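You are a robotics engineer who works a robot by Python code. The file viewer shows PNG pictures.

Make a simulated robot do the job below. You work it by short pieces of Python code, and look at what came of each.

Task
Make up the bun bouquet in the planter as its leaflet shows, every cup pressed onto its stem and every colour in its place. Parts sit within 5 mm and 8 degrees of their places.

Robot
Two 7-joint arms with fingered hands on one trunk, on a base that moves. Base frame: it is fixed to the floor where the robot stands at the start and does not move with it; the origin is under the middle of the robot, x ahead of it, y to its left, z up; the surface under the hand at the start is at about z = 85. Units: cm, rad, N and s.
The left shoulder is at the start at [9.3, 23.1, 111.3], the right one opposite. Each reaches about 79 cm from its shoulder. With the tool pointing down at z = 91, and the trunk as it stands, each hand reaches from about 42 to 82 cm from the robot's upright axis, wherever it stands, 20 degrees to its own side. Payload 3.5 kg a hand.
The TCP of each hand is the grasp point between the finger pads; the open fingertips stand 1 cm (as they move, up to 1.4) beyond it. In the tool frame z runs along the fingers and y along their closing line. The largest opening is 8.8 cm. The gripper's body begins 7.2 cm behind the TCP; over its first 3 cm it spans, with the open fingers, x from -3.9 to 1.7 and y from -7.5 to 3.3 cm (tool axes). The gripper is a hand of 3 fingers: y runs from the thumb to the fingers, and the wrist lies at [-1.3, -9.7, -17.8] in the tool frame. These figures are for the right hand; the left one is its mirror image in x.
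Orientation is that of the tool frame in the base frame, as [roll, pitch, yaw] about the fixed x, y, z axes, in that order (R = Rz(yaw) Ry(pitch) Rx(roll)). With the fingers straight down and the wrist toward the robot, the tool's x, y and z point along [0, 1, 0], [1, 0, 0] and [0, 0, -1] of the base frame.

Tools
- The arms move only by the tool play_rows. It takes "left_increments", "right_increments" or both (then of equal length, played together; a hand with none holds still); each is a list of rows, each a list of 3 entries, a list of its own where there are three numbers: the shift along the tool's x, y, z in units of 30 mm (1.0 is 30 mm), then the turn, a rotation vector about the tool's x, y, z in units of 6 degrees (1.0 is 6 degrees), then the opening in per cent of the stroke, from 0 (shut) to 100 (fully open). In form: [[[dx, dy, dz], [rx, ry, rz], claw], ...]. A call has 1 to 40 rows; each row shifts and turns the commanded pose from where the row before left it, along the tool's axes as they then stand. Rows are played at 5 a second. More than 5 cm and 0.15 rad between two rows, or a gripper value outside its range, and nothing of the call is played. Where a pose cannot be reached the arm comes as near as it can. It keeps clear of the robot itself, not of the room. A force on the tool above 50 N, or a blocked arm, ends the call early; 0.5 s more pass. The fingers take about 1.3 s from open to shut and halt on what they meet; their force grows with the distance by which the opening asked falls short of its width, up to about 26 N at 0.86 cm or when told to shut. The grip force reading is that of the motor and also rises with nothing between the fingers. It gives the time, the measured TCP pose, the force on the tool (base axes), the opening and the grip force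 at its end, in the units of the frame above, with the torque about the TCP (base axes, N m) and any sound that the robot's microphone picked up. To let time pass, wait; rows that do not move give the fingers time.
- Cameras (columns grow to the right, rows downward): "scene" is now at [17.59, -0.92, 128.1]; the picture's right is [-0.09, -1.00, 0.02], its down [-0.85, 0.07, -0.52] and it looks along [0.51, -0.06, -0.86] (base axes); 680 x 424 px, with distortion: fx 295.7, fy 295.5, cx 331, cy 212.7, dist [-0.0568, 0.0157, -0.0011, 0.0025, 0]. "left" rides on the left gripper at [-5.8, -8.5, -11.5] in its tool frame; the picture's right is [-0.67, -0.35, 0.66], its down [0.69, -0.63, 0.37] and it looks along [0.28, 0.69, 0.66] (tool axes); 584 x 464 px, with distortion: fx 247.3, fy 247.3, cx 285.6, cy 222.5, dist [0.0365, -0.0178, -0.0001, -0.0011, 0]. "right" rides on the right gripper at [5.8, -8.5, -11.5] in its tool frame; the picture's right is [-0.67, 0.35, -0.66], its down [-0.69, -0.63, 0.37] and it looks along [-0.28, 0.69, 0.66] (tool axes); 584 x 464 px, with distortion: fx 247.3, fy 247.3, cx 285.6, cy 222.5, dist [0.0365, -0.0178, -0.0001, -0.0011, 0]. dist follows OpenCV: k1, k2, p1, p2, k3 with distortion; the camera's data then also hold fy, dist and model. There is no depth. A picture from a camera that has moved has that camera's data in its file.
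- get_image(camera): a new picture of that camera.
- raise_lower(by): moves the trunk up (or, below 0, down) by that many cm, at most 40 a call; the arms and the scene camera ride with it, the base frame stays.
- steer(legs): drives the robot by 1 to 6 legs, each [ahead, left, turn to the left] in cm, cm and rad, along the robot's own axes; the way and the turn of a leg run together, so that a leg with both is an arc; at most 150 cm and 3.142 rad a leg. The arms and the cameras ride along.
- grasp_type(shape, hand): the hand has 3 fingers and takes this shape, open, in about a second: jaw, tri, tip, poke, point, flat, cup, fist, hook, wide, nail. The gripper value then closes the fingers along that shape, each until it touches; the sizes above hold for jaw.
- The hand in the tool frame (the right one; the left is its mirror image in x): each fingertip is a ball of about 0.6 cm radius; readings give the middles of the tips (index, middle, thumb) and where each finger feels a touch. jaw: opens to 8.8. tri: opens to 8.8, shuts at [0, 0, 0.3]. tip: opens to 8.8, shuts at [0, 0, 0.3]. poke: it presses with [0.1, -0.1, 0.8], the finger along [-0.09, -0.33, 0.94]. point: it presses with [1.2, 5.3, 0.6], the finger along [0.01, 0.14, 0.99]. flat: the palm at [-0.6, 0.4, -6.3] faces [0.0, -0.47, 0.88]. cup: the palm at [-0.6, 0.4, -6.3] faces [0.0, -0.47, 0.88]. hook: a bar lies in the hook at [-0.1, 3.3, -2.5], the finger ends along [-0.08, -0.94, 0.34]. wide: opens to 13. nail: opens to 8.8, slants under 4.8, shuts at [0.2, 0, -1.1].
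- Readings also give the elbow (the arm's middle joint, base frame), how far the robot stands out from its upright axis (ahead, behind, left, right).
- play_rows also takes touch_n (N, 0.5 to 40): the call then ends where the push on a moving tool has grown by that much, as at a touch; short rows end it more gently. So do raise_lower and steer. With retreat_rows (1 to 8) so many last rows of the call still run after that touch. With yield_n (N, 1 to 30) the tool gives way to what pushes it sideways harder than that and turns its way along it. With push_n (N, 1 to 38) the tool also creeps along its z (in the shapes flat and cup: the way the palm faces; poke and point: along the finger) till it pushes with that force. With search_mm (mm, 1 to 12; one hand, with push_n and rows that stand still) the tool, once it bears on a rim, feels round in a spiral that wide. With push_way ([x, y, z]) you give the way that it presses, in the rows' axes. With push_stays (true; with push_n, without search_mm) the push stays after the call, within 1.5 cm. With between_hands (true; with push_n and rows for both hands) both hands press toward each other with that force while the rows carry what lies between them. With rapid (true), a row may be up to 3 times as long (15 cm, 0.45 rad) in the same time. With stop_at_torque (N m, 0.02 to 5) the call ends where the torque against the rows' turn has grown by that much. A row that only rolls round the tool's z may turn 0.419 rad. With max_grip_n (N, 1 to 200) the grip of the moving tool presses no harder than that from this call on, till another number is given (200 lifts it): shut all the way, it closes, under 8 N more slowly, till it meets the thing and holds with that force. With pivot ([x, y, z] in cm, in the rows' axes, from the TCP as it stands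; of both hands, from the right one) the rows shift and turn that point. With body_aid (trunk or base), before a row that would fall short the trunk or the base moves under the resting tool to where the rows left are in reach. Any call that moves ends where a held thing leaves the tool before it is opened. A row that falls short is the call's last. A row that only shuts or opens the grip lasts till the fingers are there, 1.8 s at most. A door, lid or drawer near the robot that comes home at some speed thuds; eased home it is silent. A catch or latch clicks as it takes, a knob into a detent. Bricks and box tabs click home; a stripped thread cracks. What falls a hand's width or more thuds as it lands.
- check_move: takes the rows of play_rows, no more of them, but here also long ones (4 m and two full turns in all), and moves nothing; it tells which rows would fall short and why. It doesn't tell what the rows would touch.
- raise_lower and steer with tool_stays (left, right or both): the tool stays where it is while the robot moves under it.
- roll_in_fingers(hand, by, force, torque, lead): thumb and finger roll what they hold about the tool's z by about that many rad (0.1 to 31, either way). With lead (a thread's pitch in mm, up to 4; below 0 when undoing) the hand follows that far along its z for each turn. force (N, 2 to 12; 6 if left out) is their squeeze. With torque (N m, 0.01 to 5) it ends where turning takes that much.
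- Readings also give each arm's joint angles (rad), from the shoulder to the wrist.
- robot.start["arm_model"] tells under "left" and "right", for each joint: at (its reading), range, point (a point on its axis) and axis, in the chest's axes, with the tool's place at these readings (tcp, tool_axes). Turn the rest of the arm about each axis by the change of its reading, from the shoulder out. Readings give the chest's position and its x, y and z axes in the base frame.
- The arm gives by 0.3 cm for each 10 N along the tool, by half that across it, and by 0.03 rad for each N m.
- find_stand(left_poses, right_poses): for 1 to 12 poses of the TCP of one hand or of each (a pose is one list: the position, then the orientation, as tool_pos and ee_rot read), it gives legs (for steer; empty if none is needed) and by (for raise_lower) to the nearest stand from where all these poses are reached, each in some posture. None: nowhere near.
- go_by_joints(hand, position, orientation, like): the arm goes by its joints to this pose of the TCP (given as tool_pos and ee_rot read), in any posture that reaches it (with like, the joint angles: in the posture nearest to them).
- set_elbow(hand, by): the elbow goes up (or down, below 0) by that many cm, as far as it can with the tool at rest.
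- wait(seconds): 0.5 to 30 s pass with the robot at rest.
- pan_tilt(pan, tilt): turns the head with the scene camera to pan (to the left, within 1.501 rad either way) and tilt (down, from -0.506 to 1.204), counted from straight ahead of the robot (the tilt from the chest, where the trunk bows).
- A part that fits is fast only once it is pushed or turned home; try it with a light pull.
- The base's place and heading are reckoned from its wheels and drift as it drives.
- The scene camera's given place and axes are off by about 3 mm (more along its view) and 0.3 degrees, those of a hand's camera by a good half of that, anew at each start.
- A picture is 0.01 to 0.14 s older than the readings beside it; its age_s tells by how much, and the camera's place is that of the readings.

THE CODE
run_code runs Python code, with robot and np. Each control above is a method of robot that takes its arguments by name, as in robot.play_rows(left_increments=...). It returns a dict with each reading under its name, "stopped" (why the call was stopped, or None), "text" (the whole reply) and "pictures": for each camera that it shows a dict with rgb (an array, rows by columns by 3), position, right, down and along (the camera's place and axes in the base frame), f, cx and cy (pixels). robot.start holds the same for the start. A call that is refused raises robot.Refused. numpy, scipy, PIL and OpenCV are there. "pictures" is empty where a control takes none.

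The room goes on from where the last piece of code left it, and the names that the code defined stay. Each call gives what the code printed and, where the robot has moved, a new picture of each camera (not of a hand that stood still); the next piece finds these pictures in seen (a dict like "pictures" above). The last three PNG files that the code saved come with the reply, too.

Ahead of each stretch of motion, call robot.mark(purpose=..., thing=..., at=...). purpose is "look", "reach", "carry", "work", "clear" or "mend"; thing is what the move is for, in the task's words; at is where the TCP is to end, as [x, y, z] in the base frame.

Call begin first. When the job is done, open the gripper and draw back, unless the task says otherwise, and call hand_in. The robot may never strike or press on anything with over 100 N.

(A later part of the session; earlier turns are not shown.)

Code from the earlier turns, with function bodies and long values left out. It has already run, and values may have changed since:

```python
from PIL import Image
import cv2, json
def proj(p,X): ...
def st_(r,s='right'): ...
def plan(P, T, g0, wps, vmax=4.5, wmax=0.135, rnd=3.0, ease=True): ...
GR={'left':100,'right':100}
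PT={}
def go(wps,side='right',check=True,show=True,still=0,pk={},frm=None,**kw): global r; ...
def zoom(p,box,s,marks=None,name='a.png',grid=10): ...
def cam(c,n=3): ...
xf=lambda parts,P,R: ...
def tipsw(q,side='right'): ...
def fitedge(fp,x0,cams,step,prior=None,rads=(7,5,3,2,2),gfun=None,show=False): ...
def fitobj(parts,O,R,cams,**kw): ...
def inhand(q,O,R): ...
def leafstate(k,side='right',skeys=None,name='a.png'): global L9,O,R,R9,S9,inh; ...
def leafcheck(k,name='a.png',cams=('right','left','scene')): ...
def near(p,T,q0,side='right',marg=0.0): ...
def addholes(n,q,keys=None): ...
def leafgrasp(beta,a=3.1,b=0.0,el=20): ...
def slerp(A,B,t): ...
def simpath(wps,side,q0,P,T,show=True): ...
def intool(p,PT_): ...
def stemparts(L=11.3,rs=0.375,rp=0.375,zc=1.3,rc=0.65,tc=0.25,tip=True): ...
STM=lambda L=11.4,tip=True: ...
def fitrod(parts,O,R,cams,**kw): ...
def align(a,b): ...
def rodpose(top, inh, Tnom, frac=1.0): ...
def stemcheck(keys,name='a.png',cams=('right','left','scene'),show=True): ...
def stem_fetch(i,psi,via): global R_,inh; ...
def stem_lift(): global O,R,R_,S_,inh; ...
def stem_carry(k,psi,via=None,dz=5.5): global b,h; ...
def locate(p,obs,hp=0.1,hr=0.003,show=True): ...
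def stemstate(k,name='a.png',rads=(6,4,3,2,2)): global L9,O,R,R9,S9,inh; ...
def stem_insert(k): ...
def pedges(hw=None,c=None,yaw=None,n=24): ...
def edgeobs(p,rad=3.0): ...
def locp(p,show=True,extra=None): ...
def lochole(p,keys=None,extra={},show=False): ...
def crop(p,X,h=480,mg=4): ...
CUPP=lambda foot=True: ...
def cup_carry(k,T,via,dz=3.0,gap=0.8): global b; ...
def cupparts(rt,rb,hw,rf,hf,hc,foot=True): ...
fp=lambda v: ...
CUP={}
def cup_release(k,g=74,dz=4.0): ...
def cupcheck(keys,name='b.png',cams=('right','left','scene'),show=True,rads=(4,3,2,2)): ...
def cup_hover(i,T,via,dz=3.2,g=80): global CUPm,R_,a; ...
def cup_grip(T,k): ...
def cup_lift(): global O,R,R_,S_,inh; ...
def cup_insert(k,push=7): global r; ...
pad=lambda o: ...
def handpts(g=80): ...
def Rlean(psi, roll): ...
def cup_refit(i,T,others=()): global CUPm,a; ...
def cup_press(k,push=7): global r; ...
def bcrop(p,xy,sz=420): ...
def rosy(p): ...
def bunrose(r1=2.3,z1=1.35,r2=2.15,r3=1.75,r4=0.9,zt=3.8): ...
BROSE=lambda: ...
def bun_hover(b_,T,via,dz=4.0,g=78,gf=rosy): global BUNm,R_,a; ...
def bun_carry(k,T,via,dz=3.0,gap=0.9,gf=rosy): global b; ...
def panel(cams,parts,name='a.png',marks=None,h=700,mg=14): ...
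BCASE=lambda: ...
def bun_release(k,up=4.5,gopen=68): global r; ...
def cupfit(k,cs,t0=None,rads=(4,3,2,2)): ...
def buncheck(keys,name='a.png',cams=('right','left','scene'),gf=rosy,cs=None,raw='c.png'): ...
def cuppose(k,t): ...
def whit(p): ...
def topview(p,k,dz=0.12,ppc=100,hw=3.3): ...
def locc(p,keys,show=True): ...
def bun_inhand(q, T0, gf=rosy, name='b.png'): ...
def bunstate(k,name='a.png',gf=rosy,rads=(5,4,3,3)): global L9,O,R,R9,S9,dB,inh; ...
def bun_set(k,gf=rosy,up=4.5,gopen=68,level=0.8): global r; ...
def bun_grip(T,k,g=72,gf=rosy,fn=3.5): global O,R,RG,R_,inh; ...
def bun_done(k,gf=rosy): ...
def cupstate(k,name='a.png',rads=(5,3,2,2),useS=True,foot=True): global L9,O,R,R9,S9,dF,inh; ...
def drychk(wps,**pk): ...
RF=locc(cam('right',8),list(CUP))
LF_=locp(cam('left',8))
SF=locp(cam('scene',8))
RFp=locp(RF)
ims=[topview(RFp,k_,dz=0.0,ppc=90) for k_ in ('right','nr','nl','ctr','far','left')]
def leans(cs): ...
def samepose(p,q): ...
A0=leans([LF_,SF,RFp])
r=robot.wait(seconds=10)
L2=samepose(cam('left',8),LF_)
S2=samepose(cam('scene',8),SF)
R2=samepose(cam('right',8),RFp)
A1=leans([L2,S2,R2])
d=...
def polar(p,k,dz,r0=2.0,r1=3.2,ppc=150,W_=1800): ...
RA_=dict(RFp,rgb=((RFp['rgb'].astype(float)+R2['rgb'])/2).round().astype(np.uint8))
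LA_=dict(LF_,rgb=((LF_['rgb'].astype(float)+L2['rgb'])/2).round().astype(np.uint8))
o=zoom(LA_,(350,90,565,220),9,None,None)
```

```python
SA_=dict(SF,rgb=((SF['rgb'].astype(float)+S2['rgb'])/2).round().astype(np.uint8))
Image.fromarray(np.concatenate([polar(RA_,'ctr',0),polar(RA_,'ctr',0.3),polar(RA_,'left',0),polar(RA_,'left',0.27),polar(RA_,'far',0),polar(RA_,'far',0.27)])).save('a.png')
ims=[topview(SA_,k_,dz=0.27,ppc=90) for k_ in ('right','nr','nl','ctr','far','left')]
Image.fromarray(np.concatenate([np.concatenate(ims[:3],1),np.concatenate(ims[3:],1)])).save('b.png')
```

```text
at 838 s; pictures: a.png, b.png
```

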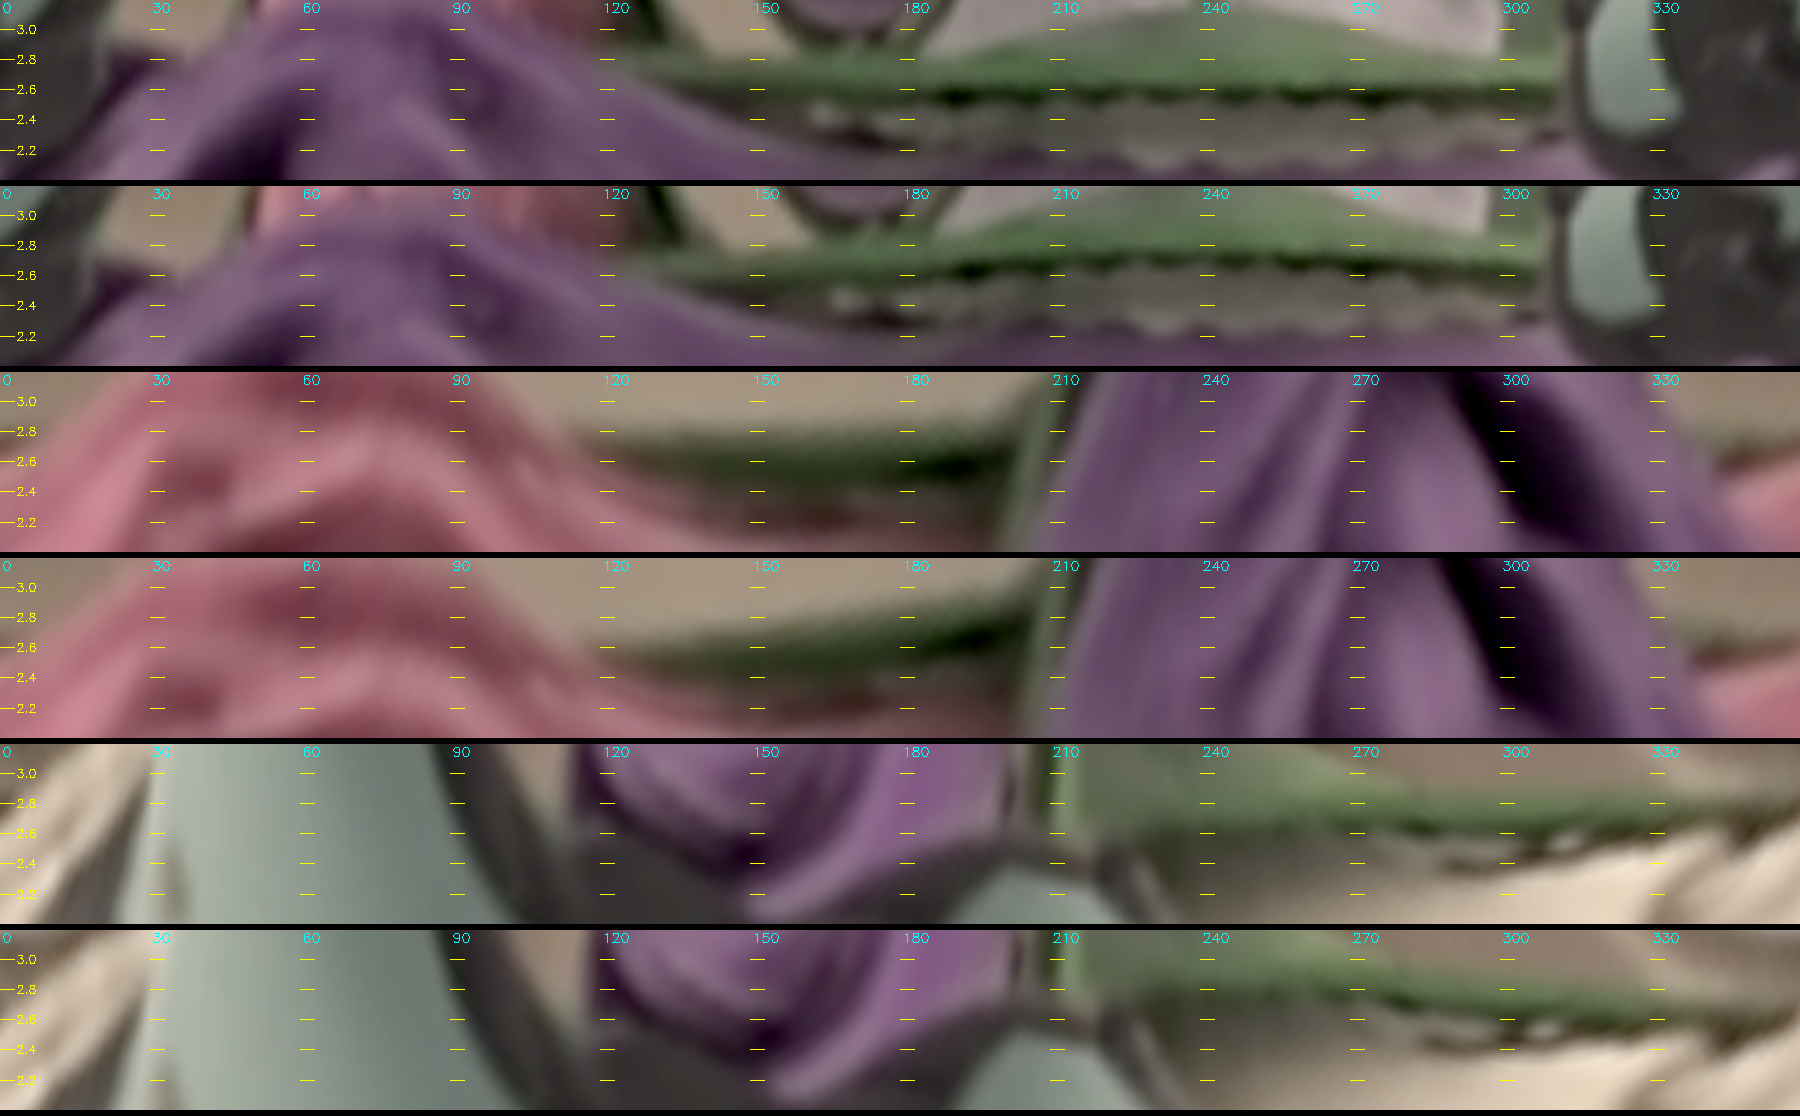

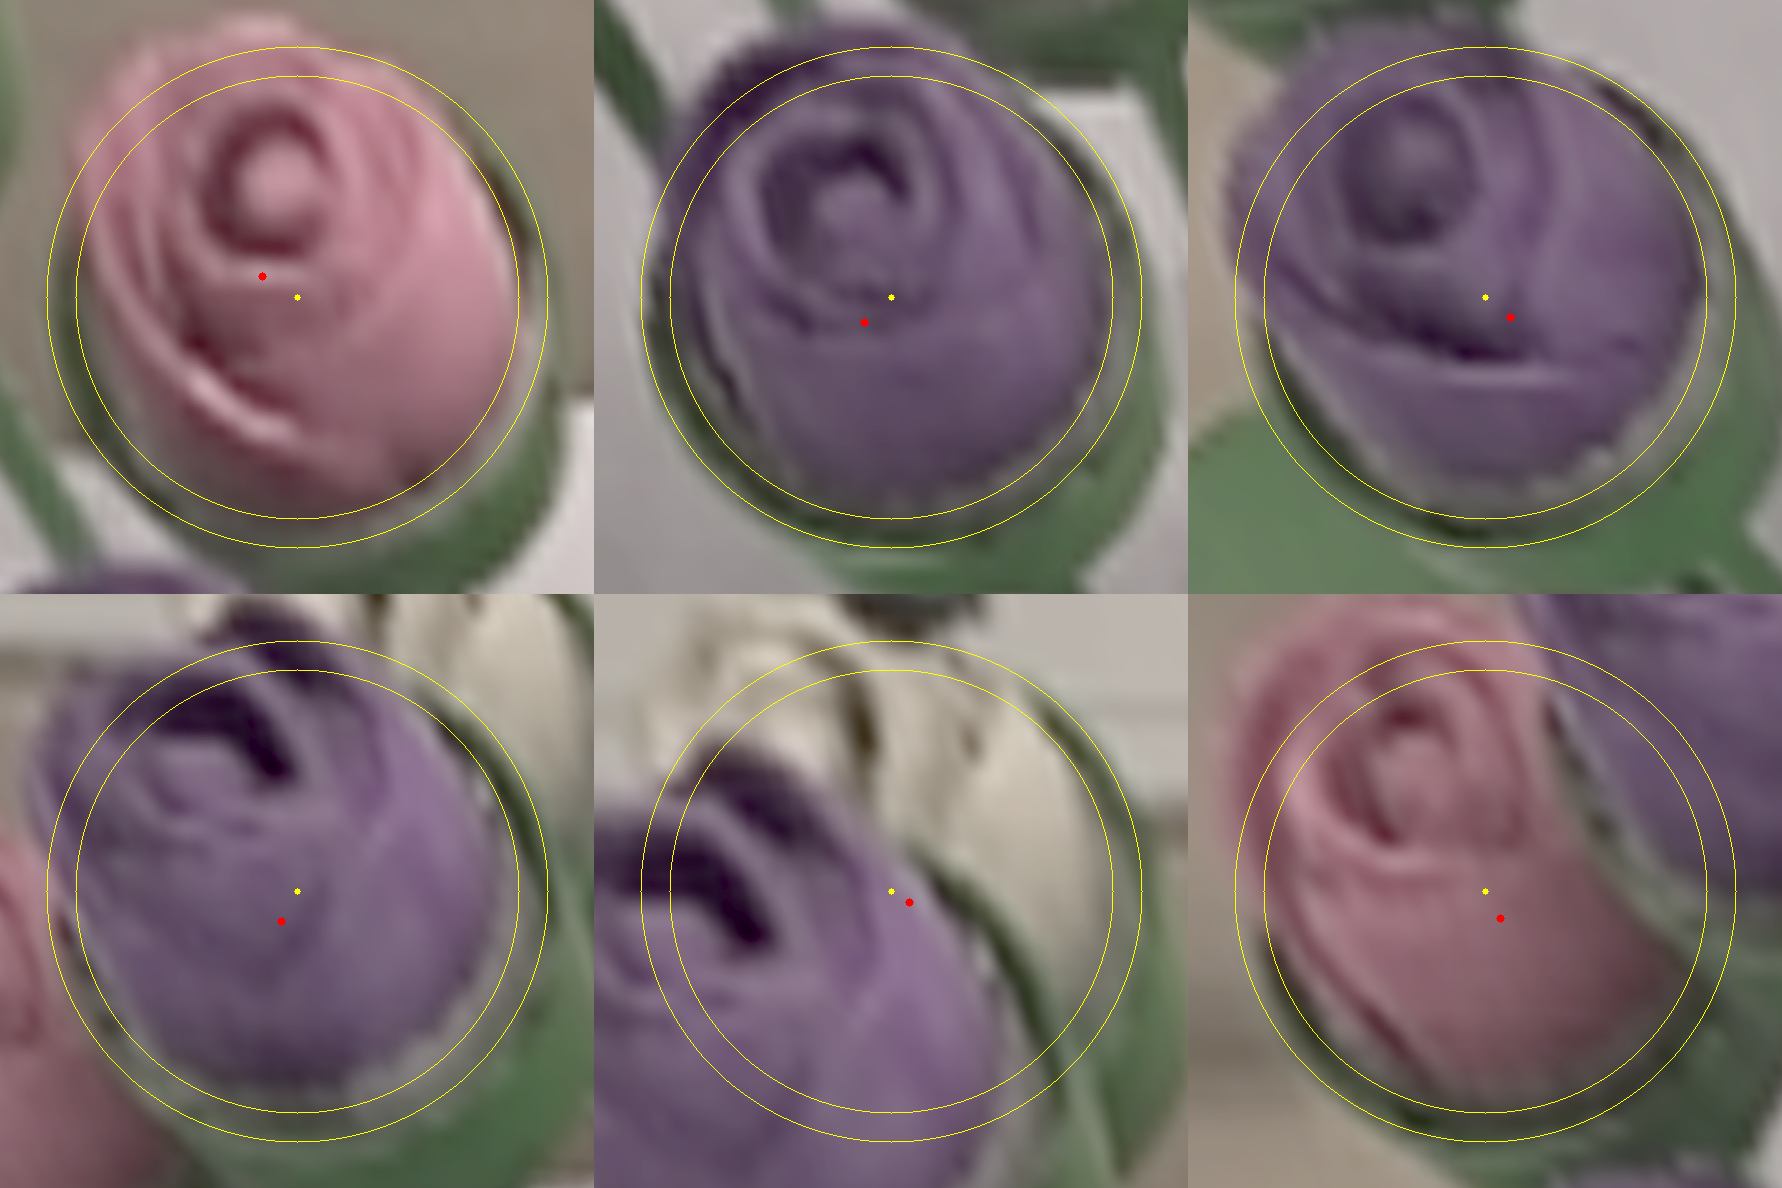

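```python
hd=lambda d:np.array([np.cos(np.radians(d)),np.sin(np.radians(d)),0])
def tipsat(g): 
    y=0.6+g/100*4.35;return np.array([[0.5,y,0.3],[-0.9,y+0.03,0.3],[0,-y-0.08,0.25]])
def nudgepose(k,head,T,g,fi,gap,rt=0.55):
    tip=tipsat(g)[fi].mean(0) if isinstance(fi,list) else tipsat(g)[fi]
    return CUP[k][0]+(2.7+rt+gap)*hd(head)-[0,0,0.55]-T@tip
def clear(P,T,g):
    # rough capsule model of the hand against cups and buns
    t=tipsat(g);s=1-g/100;S=[]
    for i in (0,1):
        x=t[i,0];S+=[(t[i],0.55),(np.array([x,t[i,1]+0.9+1.0*s,-1.7]),0.75),(np.array([x*1.3,t[i,1]*0.55+2.6,-4.5]),0.9),(np.array([x*1.3,2.8,-7.2]),1.1)]
    S+=[(t[2],0.65),(np.array([0,t[2,1]-0.3-1.6*s,-2.3]),1.0),(np.array([0,t[2,1]*0.3-3.4,-5.2]),1.3),(np.array([0,-4.5,-8]),1.8)]
    pts_=[]
    for j in range(3):
        for i in range(3):
            (a0,r0),(a1,r1)=S[4*j+i],S[4*j+i+1]
            pts_+=[(a0+(a1-a0)*u,r0+(r1-r0)*u) for u in np.linspace(0,1,6)]
    pts_+=[(np.array([x,y,-7.2]),0) for x in np.linspace(-3.9,1.7,6) for y in np.linspace(-7.5,3.3,9)]+[(np.array([5.8,-8.5,-11.5]),3.0)]
    out={}
    for k_ in CUP:
        prof=np.array([[2.55,-1.42],[2.68,-0.7],[2.8,0],[2.5,0.3],[2.3,0.8],[2.15,1.3],[1.8,1.9],[1.0,2.1],[0,2.1],[0,-1.5],[1.3,-1.5]]);m=99
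        for q,rad in pts_:
            w=P+T@q-CUP[k_][0];m=min(m,np.hypot(prof[:,0]-np.hypot(*w[:2]),prof[:,1]-w[2]).min()-rad)
        out[k_]=round(float(m),2)
    return out
NP={'left':(48,Rlean(130,0),14,0),'nl':(57,Rlean(62,14),82,[0,1]),'right':(238,Rlean(28,0),84,2)}
w=[]
for k_,(h_,T_,g_,fi) in NP.items():
    p0=nudgepose(k_,h_,T_,g_,fi,0.6);p1=nudgepose(k_,h_,T_,g_,fi,-0.65);print(k_,p0,clear(p0,T_,g_),clear(p1,T_,g_))
    w+=[(p0+[0,0,9],T_,g_),(p0,T_,g_),(p1,T_,g_),(p0,T_,g_),(p0+[0,0,9],T_,g_)]
    print('   ',drychk(w,rnd=2)[1][:250])
```

```text
left [ 40.29  32.22 101.78] {'right': 6.98, 'far': 1.97, 'left': 0.53, 'nr': 9.64, 'nl': 6.83, 'ctr': 3.91} {'right': 6.62, 'far': 0.98, 'left': -0.39, 'nr': 9.01, 'nl': 5.61, 'ctr': 3.68}
    right hand would fall short: row 5, 10 (row 5: the arm is stretched; short by 1.7 cm and 0.035 rad; no clear posture reaches the last pose from here; it does with the base 10.0 cm ahead and 0.0 to the left; it does with the tool turned by [0.524, -0.
nl [ 30.27  26.94 101.71] {'right': 6.58, 'far': 6.04, 'left': 0.1, 'nr': 0.82, 'nl': 0.61, 'ctr': 2.74} {'right': 6.79, 'far': 6.12, 'left': 0.76, 'nr': 0.73, 'nl': -0.48, 'ctr': 2.81}
    right hand would fall short: row 5 (row 5: the arm is stretched; short by 1.5 cm and 0.035 rad; another posture of the arm reaches the last pose; with body_aid the robot looks for a place from which the rows are in reach)
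right fingertips at the last
right [ 39.04  17.41 101.72] {'right': 0.43, 'far': 1.99, 'left': 8.37, 'nr': 2.54, 'nl': 8.69, 'ctr': 4.02} {'right': -0.61, 'far': 1.36, 'left': 7.9, 'nr': 2.25, 'nl': 8.04, 'ctr': 3.43}
    right hand would fall short: row 5 (row 5: the arm is stretched; short by 1.9 cm and 0.035 rad; another posture of the arm reaches the last pose; with body_aid the robot looks for a place from which the rows are in reach)
right fingertips at the last
at 841 s; pictures: scene
```

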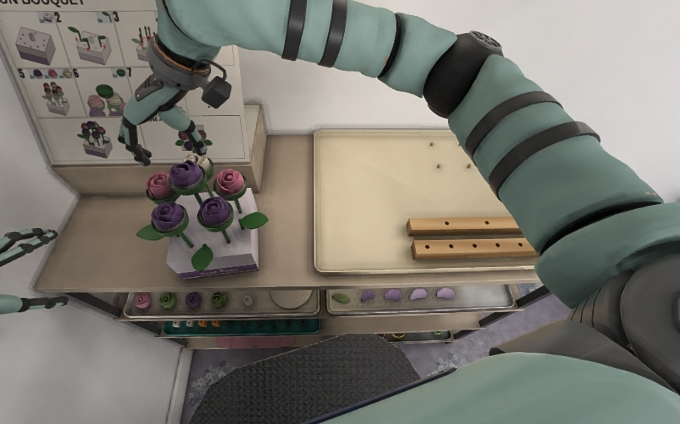

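```python
import inspect
print(st_(r))
print({k:(np.round(v[0],2)) for k,v in CUP.items()})
```

```text
(array([ 35.1 ,  24.  , 111.32]), array([[-0.98, -0.18,  0.  ],
       [-0.18,  0.98,  0.  ],
       [-0.  ,  0.  , -1.  ]]))
{'right': array([ 37.26,  18.64, 102.02]), 'far': array([ 40.93,  25.06, 102.02]), 'left': array([ 36.55,  29.97, 102.03]), 'nr': array([ 31.21,  20.03, 102.02]), 'nl': array([ 30.38,  27.28, 102.02]), 'ctr': array([ 35.45,  24.  , 106.05])}
at 841 s; pictures: none, as the robot has not moved
```

```python
from PIL import Image
for c in ['scene','left','right']:
    p=robot.get_image(camera=c)
    pp=p['pictures'][c] if 'pictures' in p else p
    im=Image.fromarray(pp['rgb']);im=im.resize((im.width*2,im.height*2),Image.LANCZOS);im.save(f'/tmp/now_{c}.png')
```

```text
at 844 s; pictures: now_scene.png, now_left.png, now_right.png
```

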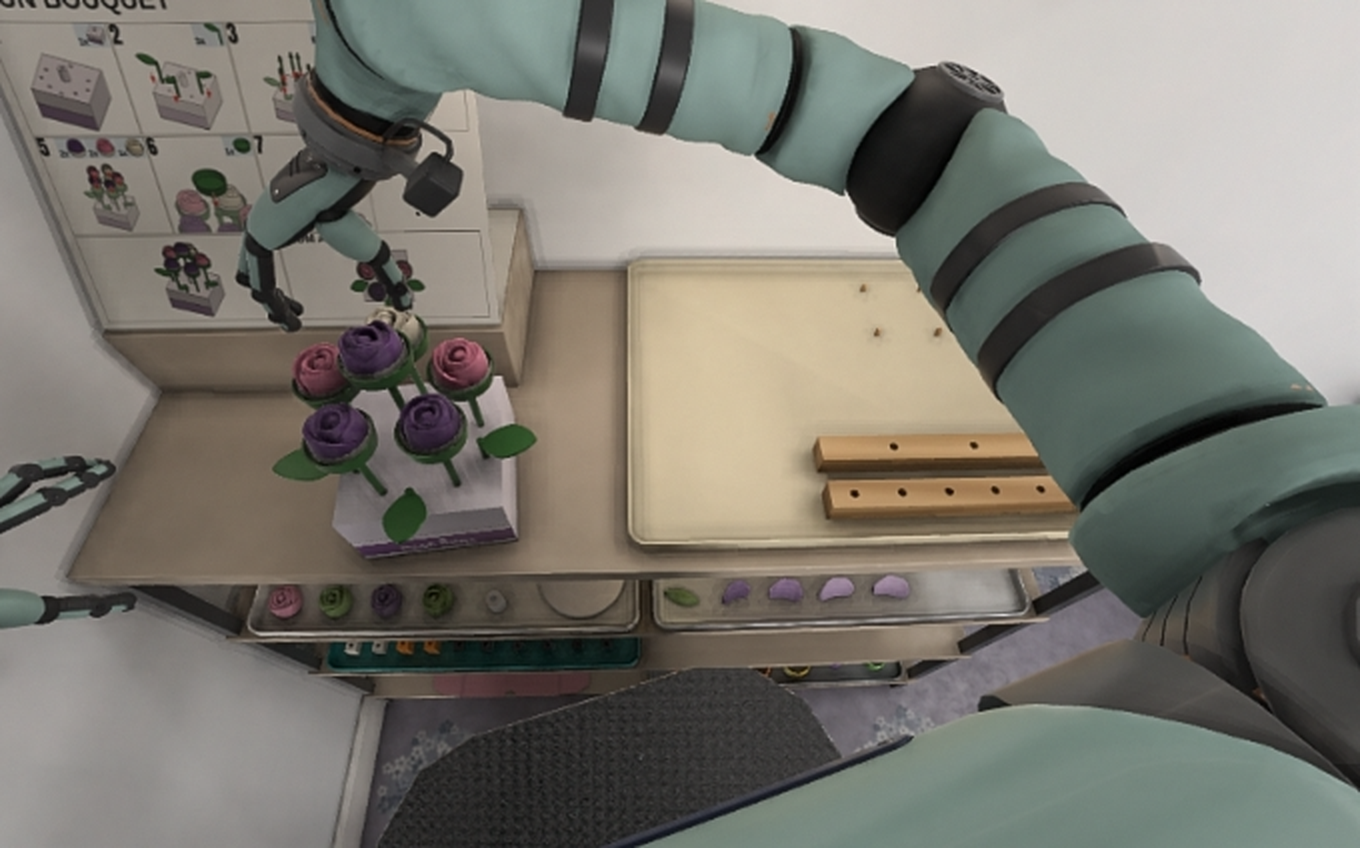

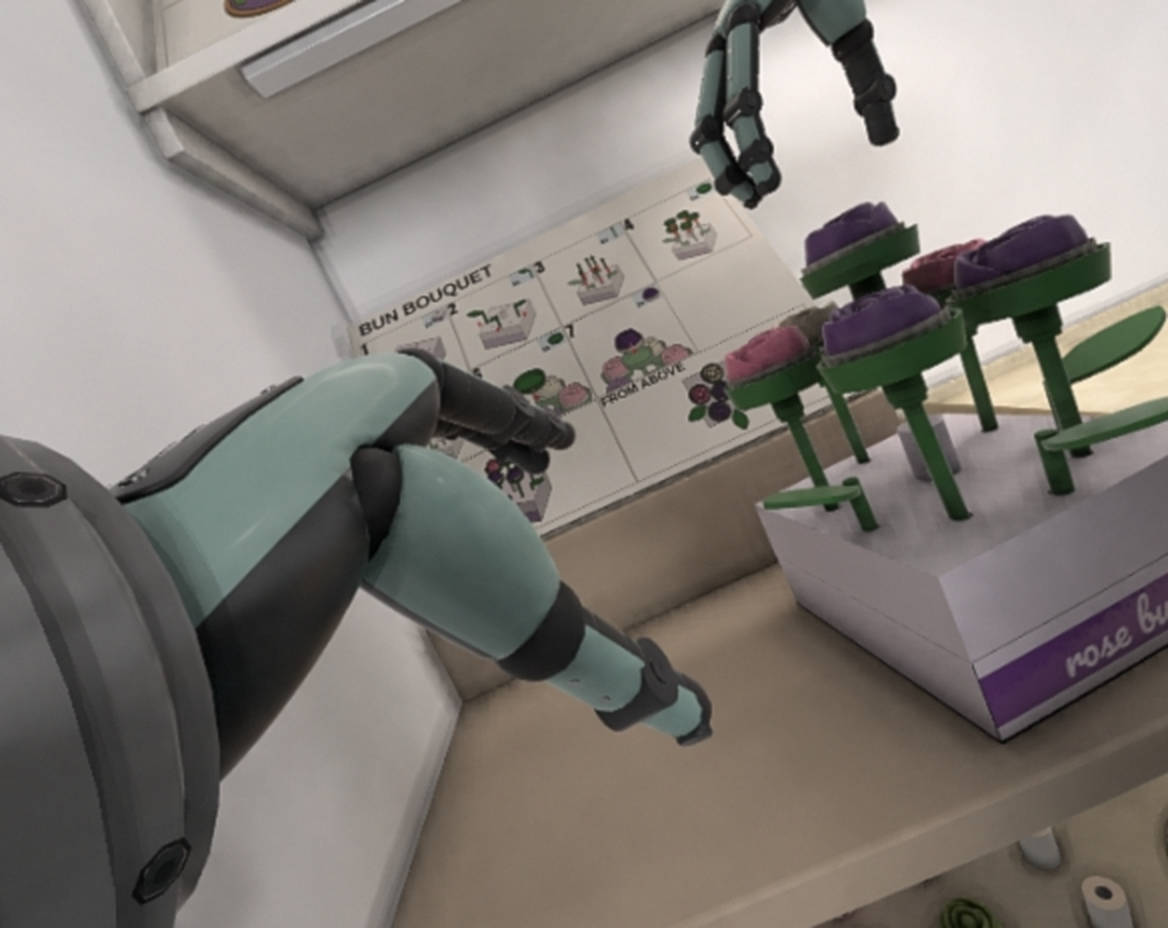

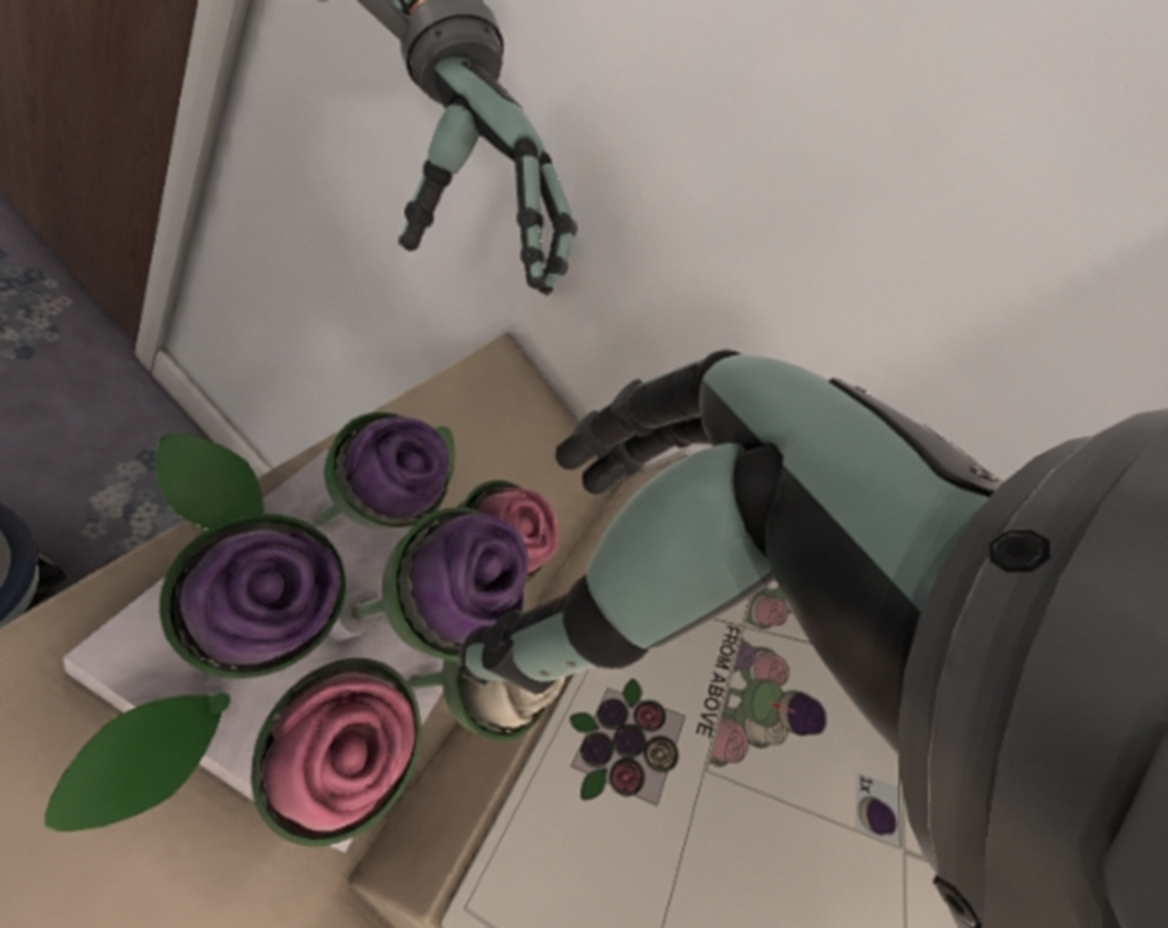

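```python
def pathclear(wps,frm=None,g0=None,**pk):
    P,T=st_(r) if frm is None else frm
    poses=plan(P,T,GR['right'] if g0 is None else g0,wps,vmax=0.7,wmax=0.03,ease=False,rnd=pk.get('rnd',3.0));m={}
    for p,R,g in poses:
        c=clear(p,R,g)
        for k in c: m[k]=min(m.get(k,99),c[k])
    return m
cs=[locp(cam('left',4)),locp(cam('scene',4)),locc(cam('right',4),list(CUP))]
L=leans(cs)
for k in L: print(k,np.round(L[k],2),'%.2f'%np.hypot(*L[k]),'head %.0f'%np.degrees(np.arctan2(L[k][1],L[k][0])))
print('tool seen',cs[2]['tool'][0],'read',st_(r)[0])
for psi in (115,122,130):
  for roll in (0,-6):
    for g in (14,):
        T=Rlean(psi,roll)
        best=None
        for fi in (0,2):
            P=nudgepose('left',40,T,g,fi,0.0);print(psi,roll,g,fi,np.round(P,2),clear(P,T,g))
```

```text
locp left [11, 7, 9, 8] d [ 0.06 -0.01  0.01] [-0.12  0.06  0.03] res 0.11
locp scene [1, 4, 11, 10] d [ 0.03  0.02 -0.01] [-0.04  0.04 -0.08] res 0.17
locc [ 0.08 -0.06  0.06] [-0.   -0.   -0.04] ([357], 0.29)
right [-0.24 -0.37] 0.44 head -123
far [0.12 0.2 ] 0.23 head 58
left [0.32 0.16] 0.36 head 26
nl [0.26 0.25] 0.36 head 43
nr [ 0.29 -0.29] 0.41 head -45
ctr [ 0.33 -0.19] 0.39 head -30
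tool seen [ 35.12  23.96 111.4 ] read [ 35.1   24.   111.32]
115 0 14 0 [ 40.02  31.16 101.78] {'right': 6.3, 'far': 0.5, 'left': -0.01, 'nr': 7.81, 'nl': 6.53, 'ctr': 2.83}
115 0 14 2 [ 38.52  33.21 101.73] {'right': 6.68, 'far': 2.44, 'left': -0.34, 'nr': 7.38, 'nl': 6.28, 'ctr': 2.13}
115 -6 14 0 [ 40.05  31.17 101.73] {'right': 7.01, 'far': 0.59, 'left': 0.03, 'nr': 8.87, 'nl': 6.56, 'ctr': 3.52}
115 -6 14 2 [ 38.54  33.22 101.73] {'right': 7.36, 'far': 2.48, 'left': -0.29, 'nr': 8.46, 'nl': 6.4, 'ctr': 2.84}
122 0 14 0 [ 40.13  31.28 101.78] {'right': 6.47, 'far': 0.81, 'left': -0.05, 'nr': 8.54, 'nl': 6.45, 'ctr': 3.32}
122 0 14 2 [ 38.38  33.14 101.73] {'right': 6.64, 'far': 2.49, 'left': -0.3, 'nr': 7.82, 'nl': 6.26, 'ctr': 2.37}
122 -6 14 0 [ 40.15  31.3  101.73] {'right': 7.26, 'far': 0.96, 'left': -0.01, 'nr': 9.63, 'nl': 6.53, 'ctr': 4.07}
122 -6 14 2 [ 38.4   33.15 101.73] {'right': 7.42, 'far': 2.57, 'left': -0.24, 'nr': 8.95, 'nl': 6.25, 'ctr': 3.1}
130 0 14 0 [ 40.22  31.44 101.78] {'right': 6.81, 'far': 1.27, 'left': -0.1, 'nr': 9.51, 'nl': 6.29, 'ctr': 4.06}
130 0 14 2 [ 38.23  33.03 101.73] {'right': 6.73, 'far': 2.58, 'left': -0.25, 'nr': 8.47, 'nl': 5.87, 'ctr': 2.72}
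130 -6 14 0 [ 40.24  31.46 101.73] {'right': 7.71, 'far': 1.38, 'left': -0.06, 'nr': 10.59, 'nl': 6.43, 'ctr': 4.83}
130 -6 14 2 [ 38.25  33.05 101.73] {'right': 7.63, 'far': 2.69, 'left': -0.2, 'nr': 9.62, 'nl': 5.9, 'ctr': 3.54}
at 848 s; pictures: none, as the robot has not moved
```

```python
TL=Rlean(120,0);gL=14;hL=42
Pa=nudgepose('left',hL,TL,gL,0,0.6);Pe=nudgepose('left',hL,TL,gL,0,-0.6)
print(Pa,Pe)
wL=[(np.array([38.6,29.6,109.6]),Rlean(114,0),30),(Pa+[0.1,0.1,4.2],TL,gL),(Pa,TL,gL)]
print(pathclear(wL,rnd=2.0));print(drychk(wL+[(Pe,TL,gL)],rnd=2.0))
save=dict(CUP)
CUP['left']=(CUP['left'][0]-0.62*hd(hL),CUP['left'][1])
for head in (60,65,70):
  for psi,roll,g in ((62,14,82),(68,14,82),(74,10,82),(80,10,82),(70,18,88)):
    T=Rlean(psi,roll)
    print(head,psi,roll,g,clear(nudgepose('nl',head,T,g,[0,1],0.5),T,g),clear(nudgepose('nl',head,T,g,[0,1],-0.6),T,g))
CUP.update(save)
```

```text
[ 40.47  31.74 101.78] [ 39.58  30.93 101.78]
{'right': 6.29, 'far': 1.22, 'left': 0.53, 'nr': 7.04, 'nl': 6.64, 'ctr': 1.63}
(6, 'every row is in reach\nright fingertips at the last pose, as now bent (base frame): [[37.3, 33.9, 101.5], [38.4, 34.6, 101.6], [41.4, 27.6, 101.6]]')
60 62 14 82 {'right': 6.73, 'far': 6.19, 'left': -0.07, 'nr': 0.94, 'nl': 0.54, 'ctr': 2.88} {'right': 6.86, 'far': 6.2, 'left': 0.36, 'nr': 0.82, 'nl': -0.52, 'ctr': 2.88}
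60 68 14 82 {'right': 5.85, 'far': 6.2, 'left': -0.05, 'nr': 0.09, 'nl': 0.47, 'ctr': 2.47} {'right': 5.98, 'far': 6.2, 'left': 0.36, 'nr': -0.08, 'nl': -0.49, 'ctr': 2.58}
60 74 10 82 {'right': 4.94, 'far': 6.21, 'left': -0.07, 'nr': -0.68, 'nl': 0.4, 'ctr': 1.71} {'right': 5.09, 'far': 6.21, 'left': 0.32, 'nr': -0.61, 'nl': -0.42, 'ctr': 1.85}
60 80 10 82 {'right': 4.07, 'far': 6.24, 'left': -0.04, 'nr': -0.75, 'nl': 0.33, 'ctr': 1.55} {'right': 4.19, 'far': 6.23, 'left': 0.33, 'nr': -0.92, 'nl': -0.47, 'ctr': 1.62}
60 70 18 88 {'right': 5.51, 'far': 6.21, 'left': -0.01, 'nr': -0.36, 'nl': 0.45, 'ctr': 2.84} {'right': 5.71, 'far': 6.22, 'left': 0.4, 'nr': -0.38, 'nl': -0.45, 'ctr': 2.99}
65 62 14 82 {'right': 7.05, 'far': 6.51, 'left': 0.25, 'nr': 1.25, 'nl': 0.51, 'ctr': 3.14} {'right': 7.08, 'far': 6.43, 'left': 0.56, 'nr': 1.05, 'nl': -0.48, 'ctr': 3.07}
65 68 14 82 {'right': 6.17, 'far': 6.52, 'left': 0.27, 'nr': 0.4, 'nl': 0.53, 'ctr': 2.71} {'right': 6.21, 'far': 6.43, 'left': 0.56, 'nr': 0.15, 'nl': -0.53, 'ctr': 2.76}
65 74 10 82 {'right': 5.27, 'far': 6.53, 'left': 0.25, 'nr': -0.42, 'nl': 0.46, 'ctr': 1.88} {'right': 5.32, 'far': 6.44, 'left': 0.53, 'nr': -0.66, 'nl': -0.48, 'ctr': 1.98}
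65 80 10 82 {'right': 4.39, 'far': 6.56, 'left': 0.28, 'nr': -0.68, 'nl': 0.39, 'ctr': 1.61} {'right': 4.42, 'far': 6.46, 'left': 0.54, 'nr': -0.72, 'nl': -0.42, 'ctr': 1.7}
65 70 18 88 {'right': 5.84, 'far': 6.54, 'left': 0.31, 'nr': -0.05, 'nl': 0.51, 'ctr': 3.1} {'right': 5.93, 'far': 6.45, 'left': 0.61, 'nr': -0.16, 'nl': -0.48, 'ctr': 3.17}
70 62 14 82 {'right': 7.38, 'far': 6.83, 'left': 0.58, 'nr': 1.56, 'nl': 0.46, 'ctr': 3.42} {'right': 7.32, 'far': 6.66, 'left': 0.78, 'nr': 1.28, 'nl': -0.53, 'ctr': 3.27}
70 68 14 82 {'right': 6.5, 'far': 6.84, 'left': 0.59, 'nr': 0.7, 'nl': 0.52, 'ctr': 2.97} {'right': 6.44, 'far': 6.66, 'left': 0.78, 'nr': 0.38, 'nl': -0.48, 'ctr': 2.95}
70 74 10 82 {'right': 5.6, 'far': 6.86, 'left': 0.58, 'nr': -0.14, 'nl': 0.52, 'ctr': 2.08} {'right': 5.55, 'far': 6.67, 'left': 0.75, 'nr': -0.53, 'nl': -0.52, 'ctr': 2.13}
70 80 10 82 {'right': 4.72, 'far': 6.88, 'left': 0.61, 'nr': -0.62, 'nl': 0.45, 'ctr': 1.72} {'right': 4.65, 'far': 6.69, 'left': 0.76, 'nr': -0.73, 'nl': -0.47, 'ctr': 1.8}
70 70 18 88 {'right': 6.16, 'far': 6.86, 'left': 0.62, 'nr': 0.27, 'nl': 0.53, 'ctr': 3.37} {'right': 6.16, 'far': 6.68, 'left': 0.82, 'nr': 0.07, 'nl': -0.47, 'ctr': 3.37}
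at 850 s; pictures: scene
```

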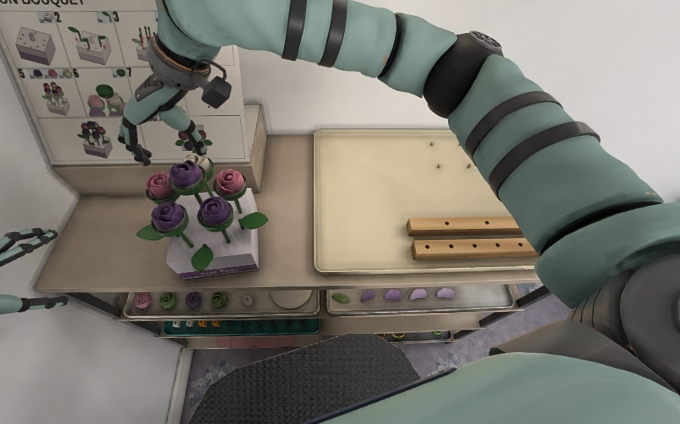

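```python
robot.mark(purpose='reach',thing='left cup, to straighten its stem',at=[float(x) for x in Pa])
go(wL,pk=dict(vmax=2.0,rnd=2.0),still=1)
cs=[locp(cam('left',4)),locp(cam('scene',4)),locc(cam('right',4),list(CUP))]
print('tool seen',cs[2]['tool'][0],'read',st_(r)[0]); print(r['right_fingertips'])
print(tipsw(cs[2]))
```

```text
t 853.0 | tool_pos=[40.57, 31.7, 101.81] ee_rot=[-3.138, 0.0, -2.621] force=[-0.1, 0.0, 0.6] wrist_torque=[0.0, 0.02, -0.02] opening=1.06 finger_force=0.0 joint angles=[1.553, -0.014, -0.888, 0.553, 2.142, -1.56, -0.627] elbow=[30.06, -0.19, 119.4]
   ! right joints allow a turn about the tool's z of: [2.269, 0.0]
locp left [11, 5, 11, 9] d [ 0.07 -0.01  0.02] [-0.12  0.06  0.03] res 0.11
locp scene [1, 3, 11, 11] d [ 0.03  0.02 -0.01] [-0.04  0.05 -0.07] res 0.13
locc [ 0.16 -0.07  0.3 ] [-0.04 -0.01 -0.26] ([270], 0.19)
tool seen [ 40.58  31.66 101.77] read [ 40.57  31.7  101.81]
[[0.48, 1.21, 0.39], [-0.82, 1.23, 0.35], [0.03, -1.35, 0.36]]
[[ 39.56  32.46 101.38]
 [ 40.67  33.13 101.42]
 [ 41.23  30.47 101.41]]
at 855 s; pictures: scene, right
```

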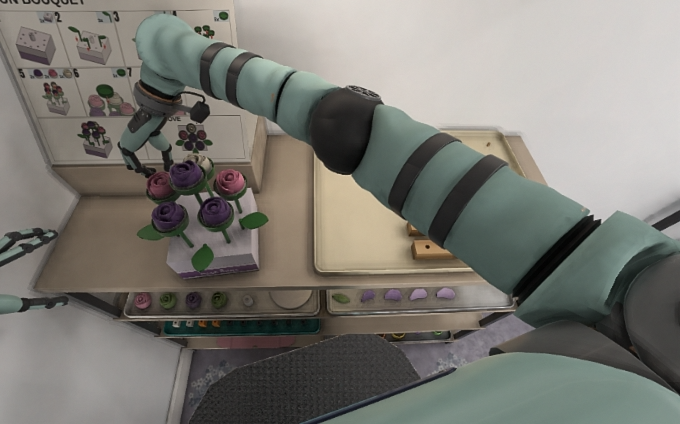

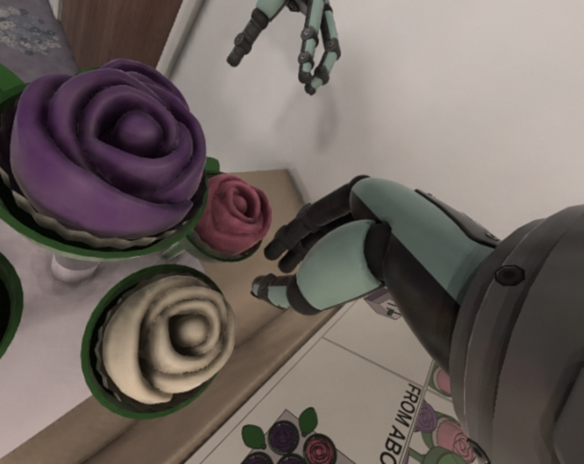

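```python
P,T=st_(r);P1=P-1.1*hd(36)
robot.mark(purpose='work',thing='left cup, straighten its stem',at=[float(x) for x in P1])
go([(P1,T,gL)],pk=dict(vmax=0.3,ease=False),still=1)
def meas(keys=None,show=True):
    cs=[locp(cam('left',4),False),locp(cam('scene',4),False)]
    others=[k for k in CUP if keys and k not in keys]
    cs.append(locc(cam('right',4),others,show=False))
    for k in keys:
        t0=(CUP[k][0]-PT['H'+k])[:2]/11.2
        t,c=cupfit(k,cs,t0*0,rads=(6,4,3,2,2));d=(CUP[k][0]-PT['H'+k])[:2];print(k,np.round(d,2),'%.2f'%np.hypot(*d),c)
    return cs
cs=meas(['left']);print(tipsw(cs[2]))
panel(cs,xf(CUPP(False),*CUP['left']),'a.png',mg=14)
```

```text
t 856.7 | tool_pos=[39.6, 31.02, 101.99] ee_rot=[-3.137, 0.0, -2.621] force=[-1.1, 0.1, 0.2] wrist_torque=[0.02, 0.04, -0.01] opening=1.06 finger_force=0.0 joint angles=[1.506, 0.051, -0.909, 0.724, 2.117, -1.545, -0.538] elbow=[31.42, -2.03, 118.35]
   ! right joints allow a turn about the tool's z of: [2.443, -0.175]
left [-0.07 -0.23] 0.24 ([66, 10, 21], 0.21)
[[ 38.65  31.8  101.46]
 [ 39.77  32.47 101.53]
 [ 40.32  29.81 101.54]]
at 859 s; pictures: scene, right, a.png
```

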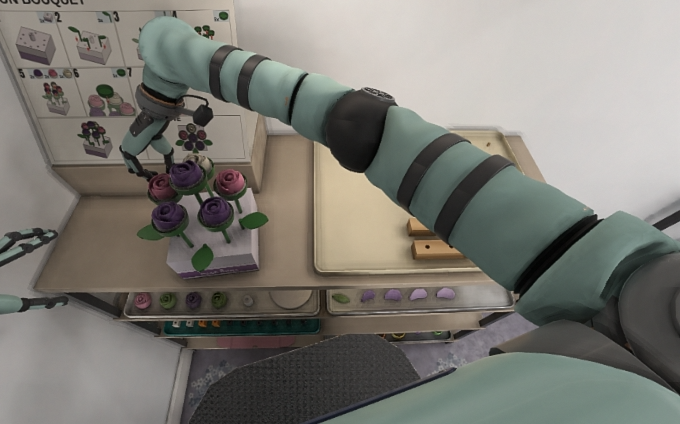

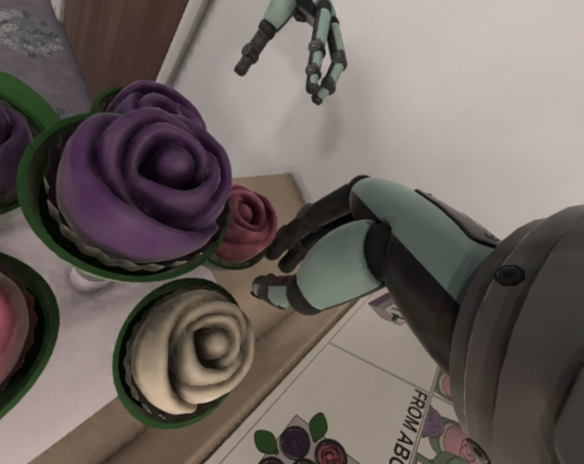

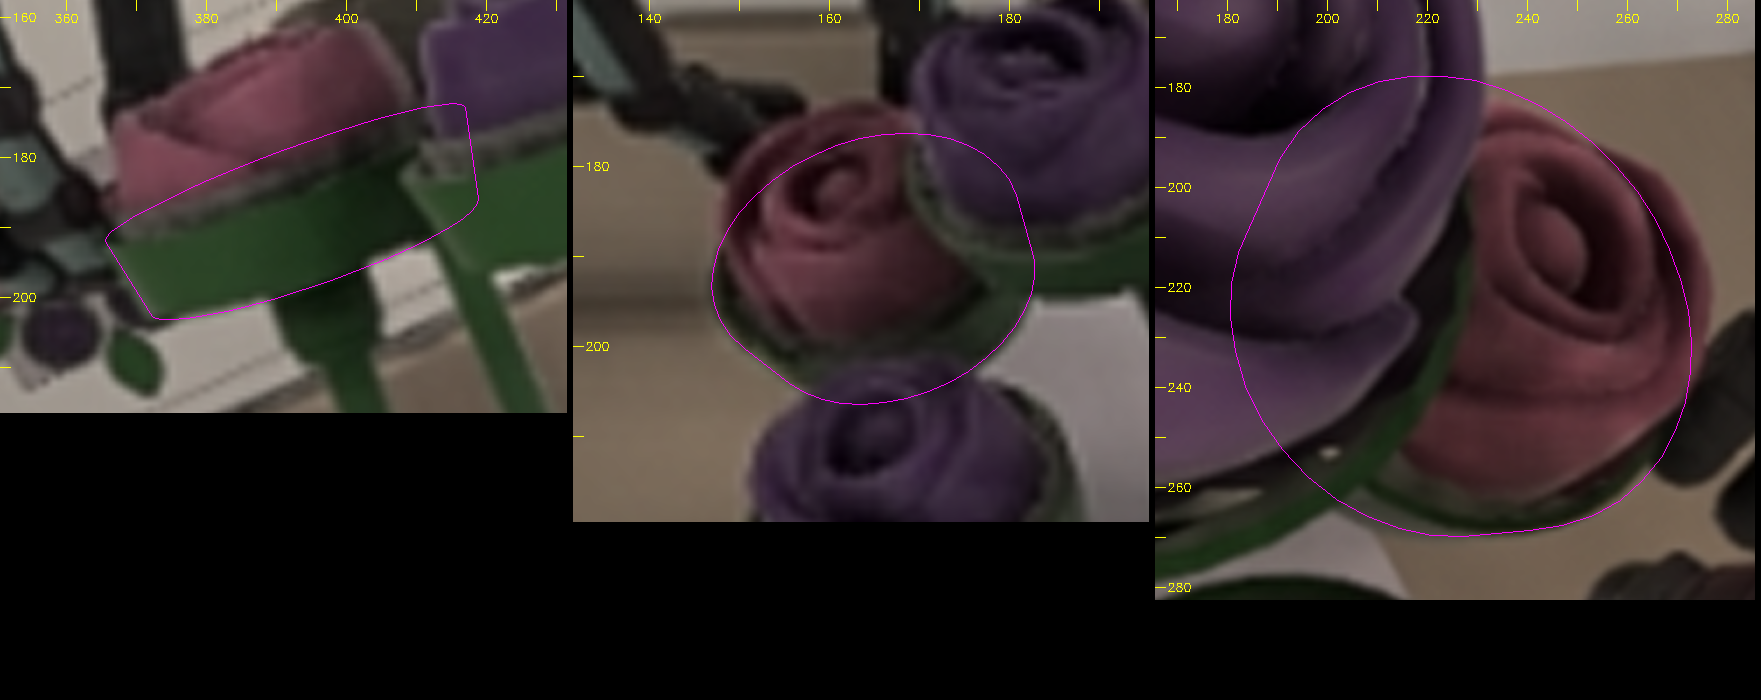

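```python
P,T=st_(r)
TN=Rlean(62,14);gN=82;hN=69
Pa=nudgepose('nl',hN,TN,gN,[0,1],0.5);print(Pa,clear(Pa,TN,gN))
wN=[(P+0.7*hd(40)+[0,0,1.0],T,gL),(P+0.5*hd(60)+[0,0,5.0],Rlean(112,2),20),(np.array([33.2,31.2,107.3]),Rlean(80,10),55),(Pa+[-0.3,0.1,4.0],TN,gN),(Pa,TN,gN)]
for i in range(1,len(wN)):
    print(i,pathclear([wN[i]],frm=wN[i-1][:2],g0=wN[i-1][2]))
print(pathclear(wN,rnd=1.5));print(drychk(wN,vmax=2.0,rnd=1.5))
```

```text
[ 29.56  27.19 101.71] {'right': 7.31, 'far': 6.77, 'left': 0.57, 'nr': 1.5, 'nl': 0.47, 'ctr': 3.36}
1 {'right': 8.14, 'far': 1.83, 'left': 1.21, 'nr': 9.76, 'nl': 6.79, 'ctr': 3.87}
2 {'right': 8.14, 'far': 3.57, 'left': 2.12, 'nr': 6.51, 'nl': 2.56, 'ctr': 1.32}
3 {'right': 7.79, 'far': 7.15, 'left': 2.4, 'nr': 3.1, 'nl': 1.56, 'ctr': 1.6}
4 {'right': 7.31, 'far': 6.77, 'left': 0.57, 'nr': 1.5, 'nl': 0.43, 'ctr': 3.36}
{'right': 7.17, 'far': 1.1, 'left': 0.34, 'nr': 1.5, 'nl': 0.43, 'ctr': 1.32}
(14, 'every row is in reach\nright fingertips at the last pose, as now bent (base frame): [[29.7, 28.5, 101.2], [30.9, 27.8, 101.5], [29.0, 26.0, 101.4]]')
at 861 s; pictures: scene
```

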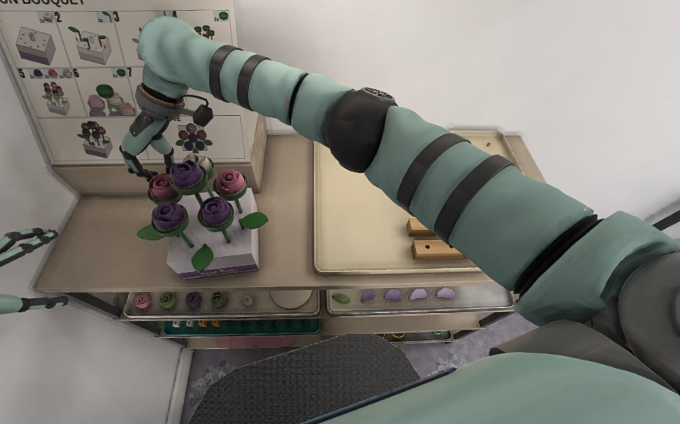

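```python
wN[3]=(Pa+[-0.1,0.05,3.6],TN,gN)
robot.mark(purpose='reach',thing='front-left cup, to straighten its stem',at=[float(x) for x in Pa])
go(wN[:4],pk=dict(vmax=2.0,rnd=1.5),still=1)
cs=meas(['left']);cs=meas(['nl']);print('tool seen',cs[2]['tool'][0],'read',st_(r)[0]);print(tipsw(cs[2]));print(r['right_fingertips'])
```

```text
t 864.4 | tool_pos=[29.63, 27.35, 105.4] ee_rot=[3.141, 0.24, 2.653] force=[0.0, 0.0, 0.3] wrist_torque=[0.0, 0.01, -0.01] opening=6.87 finger_force=0.0 joint angles=[1.752, 0.305, -1.374, 1.791, 1.428, -1.564, 1.522] elbow=[33.86, -6.51, 126.03]
   ! right joints allow a turn about the tool's z of: [1.047, -2.269]
left [-0.01 -0.29] 0.29 ([68, 5, 16], 0.13)
nl [0.31 0.23] 0.39 ([88, 32, 72], 0.28)
tool seen [ 29.61  27.27 105.41] read [ 29.63  27.35 105.4 ]
[[ 31.23  31.13 104.97]
 [ 32.42  30.54 105.23]
 [ 27.82  23.53 105.23]]
[[0.47, 4.17, 0.33], [-0.88, 4.21, 0.39], [-0.12, -4.14, 0.22]]
at 869 s; pictures: scene, right
```

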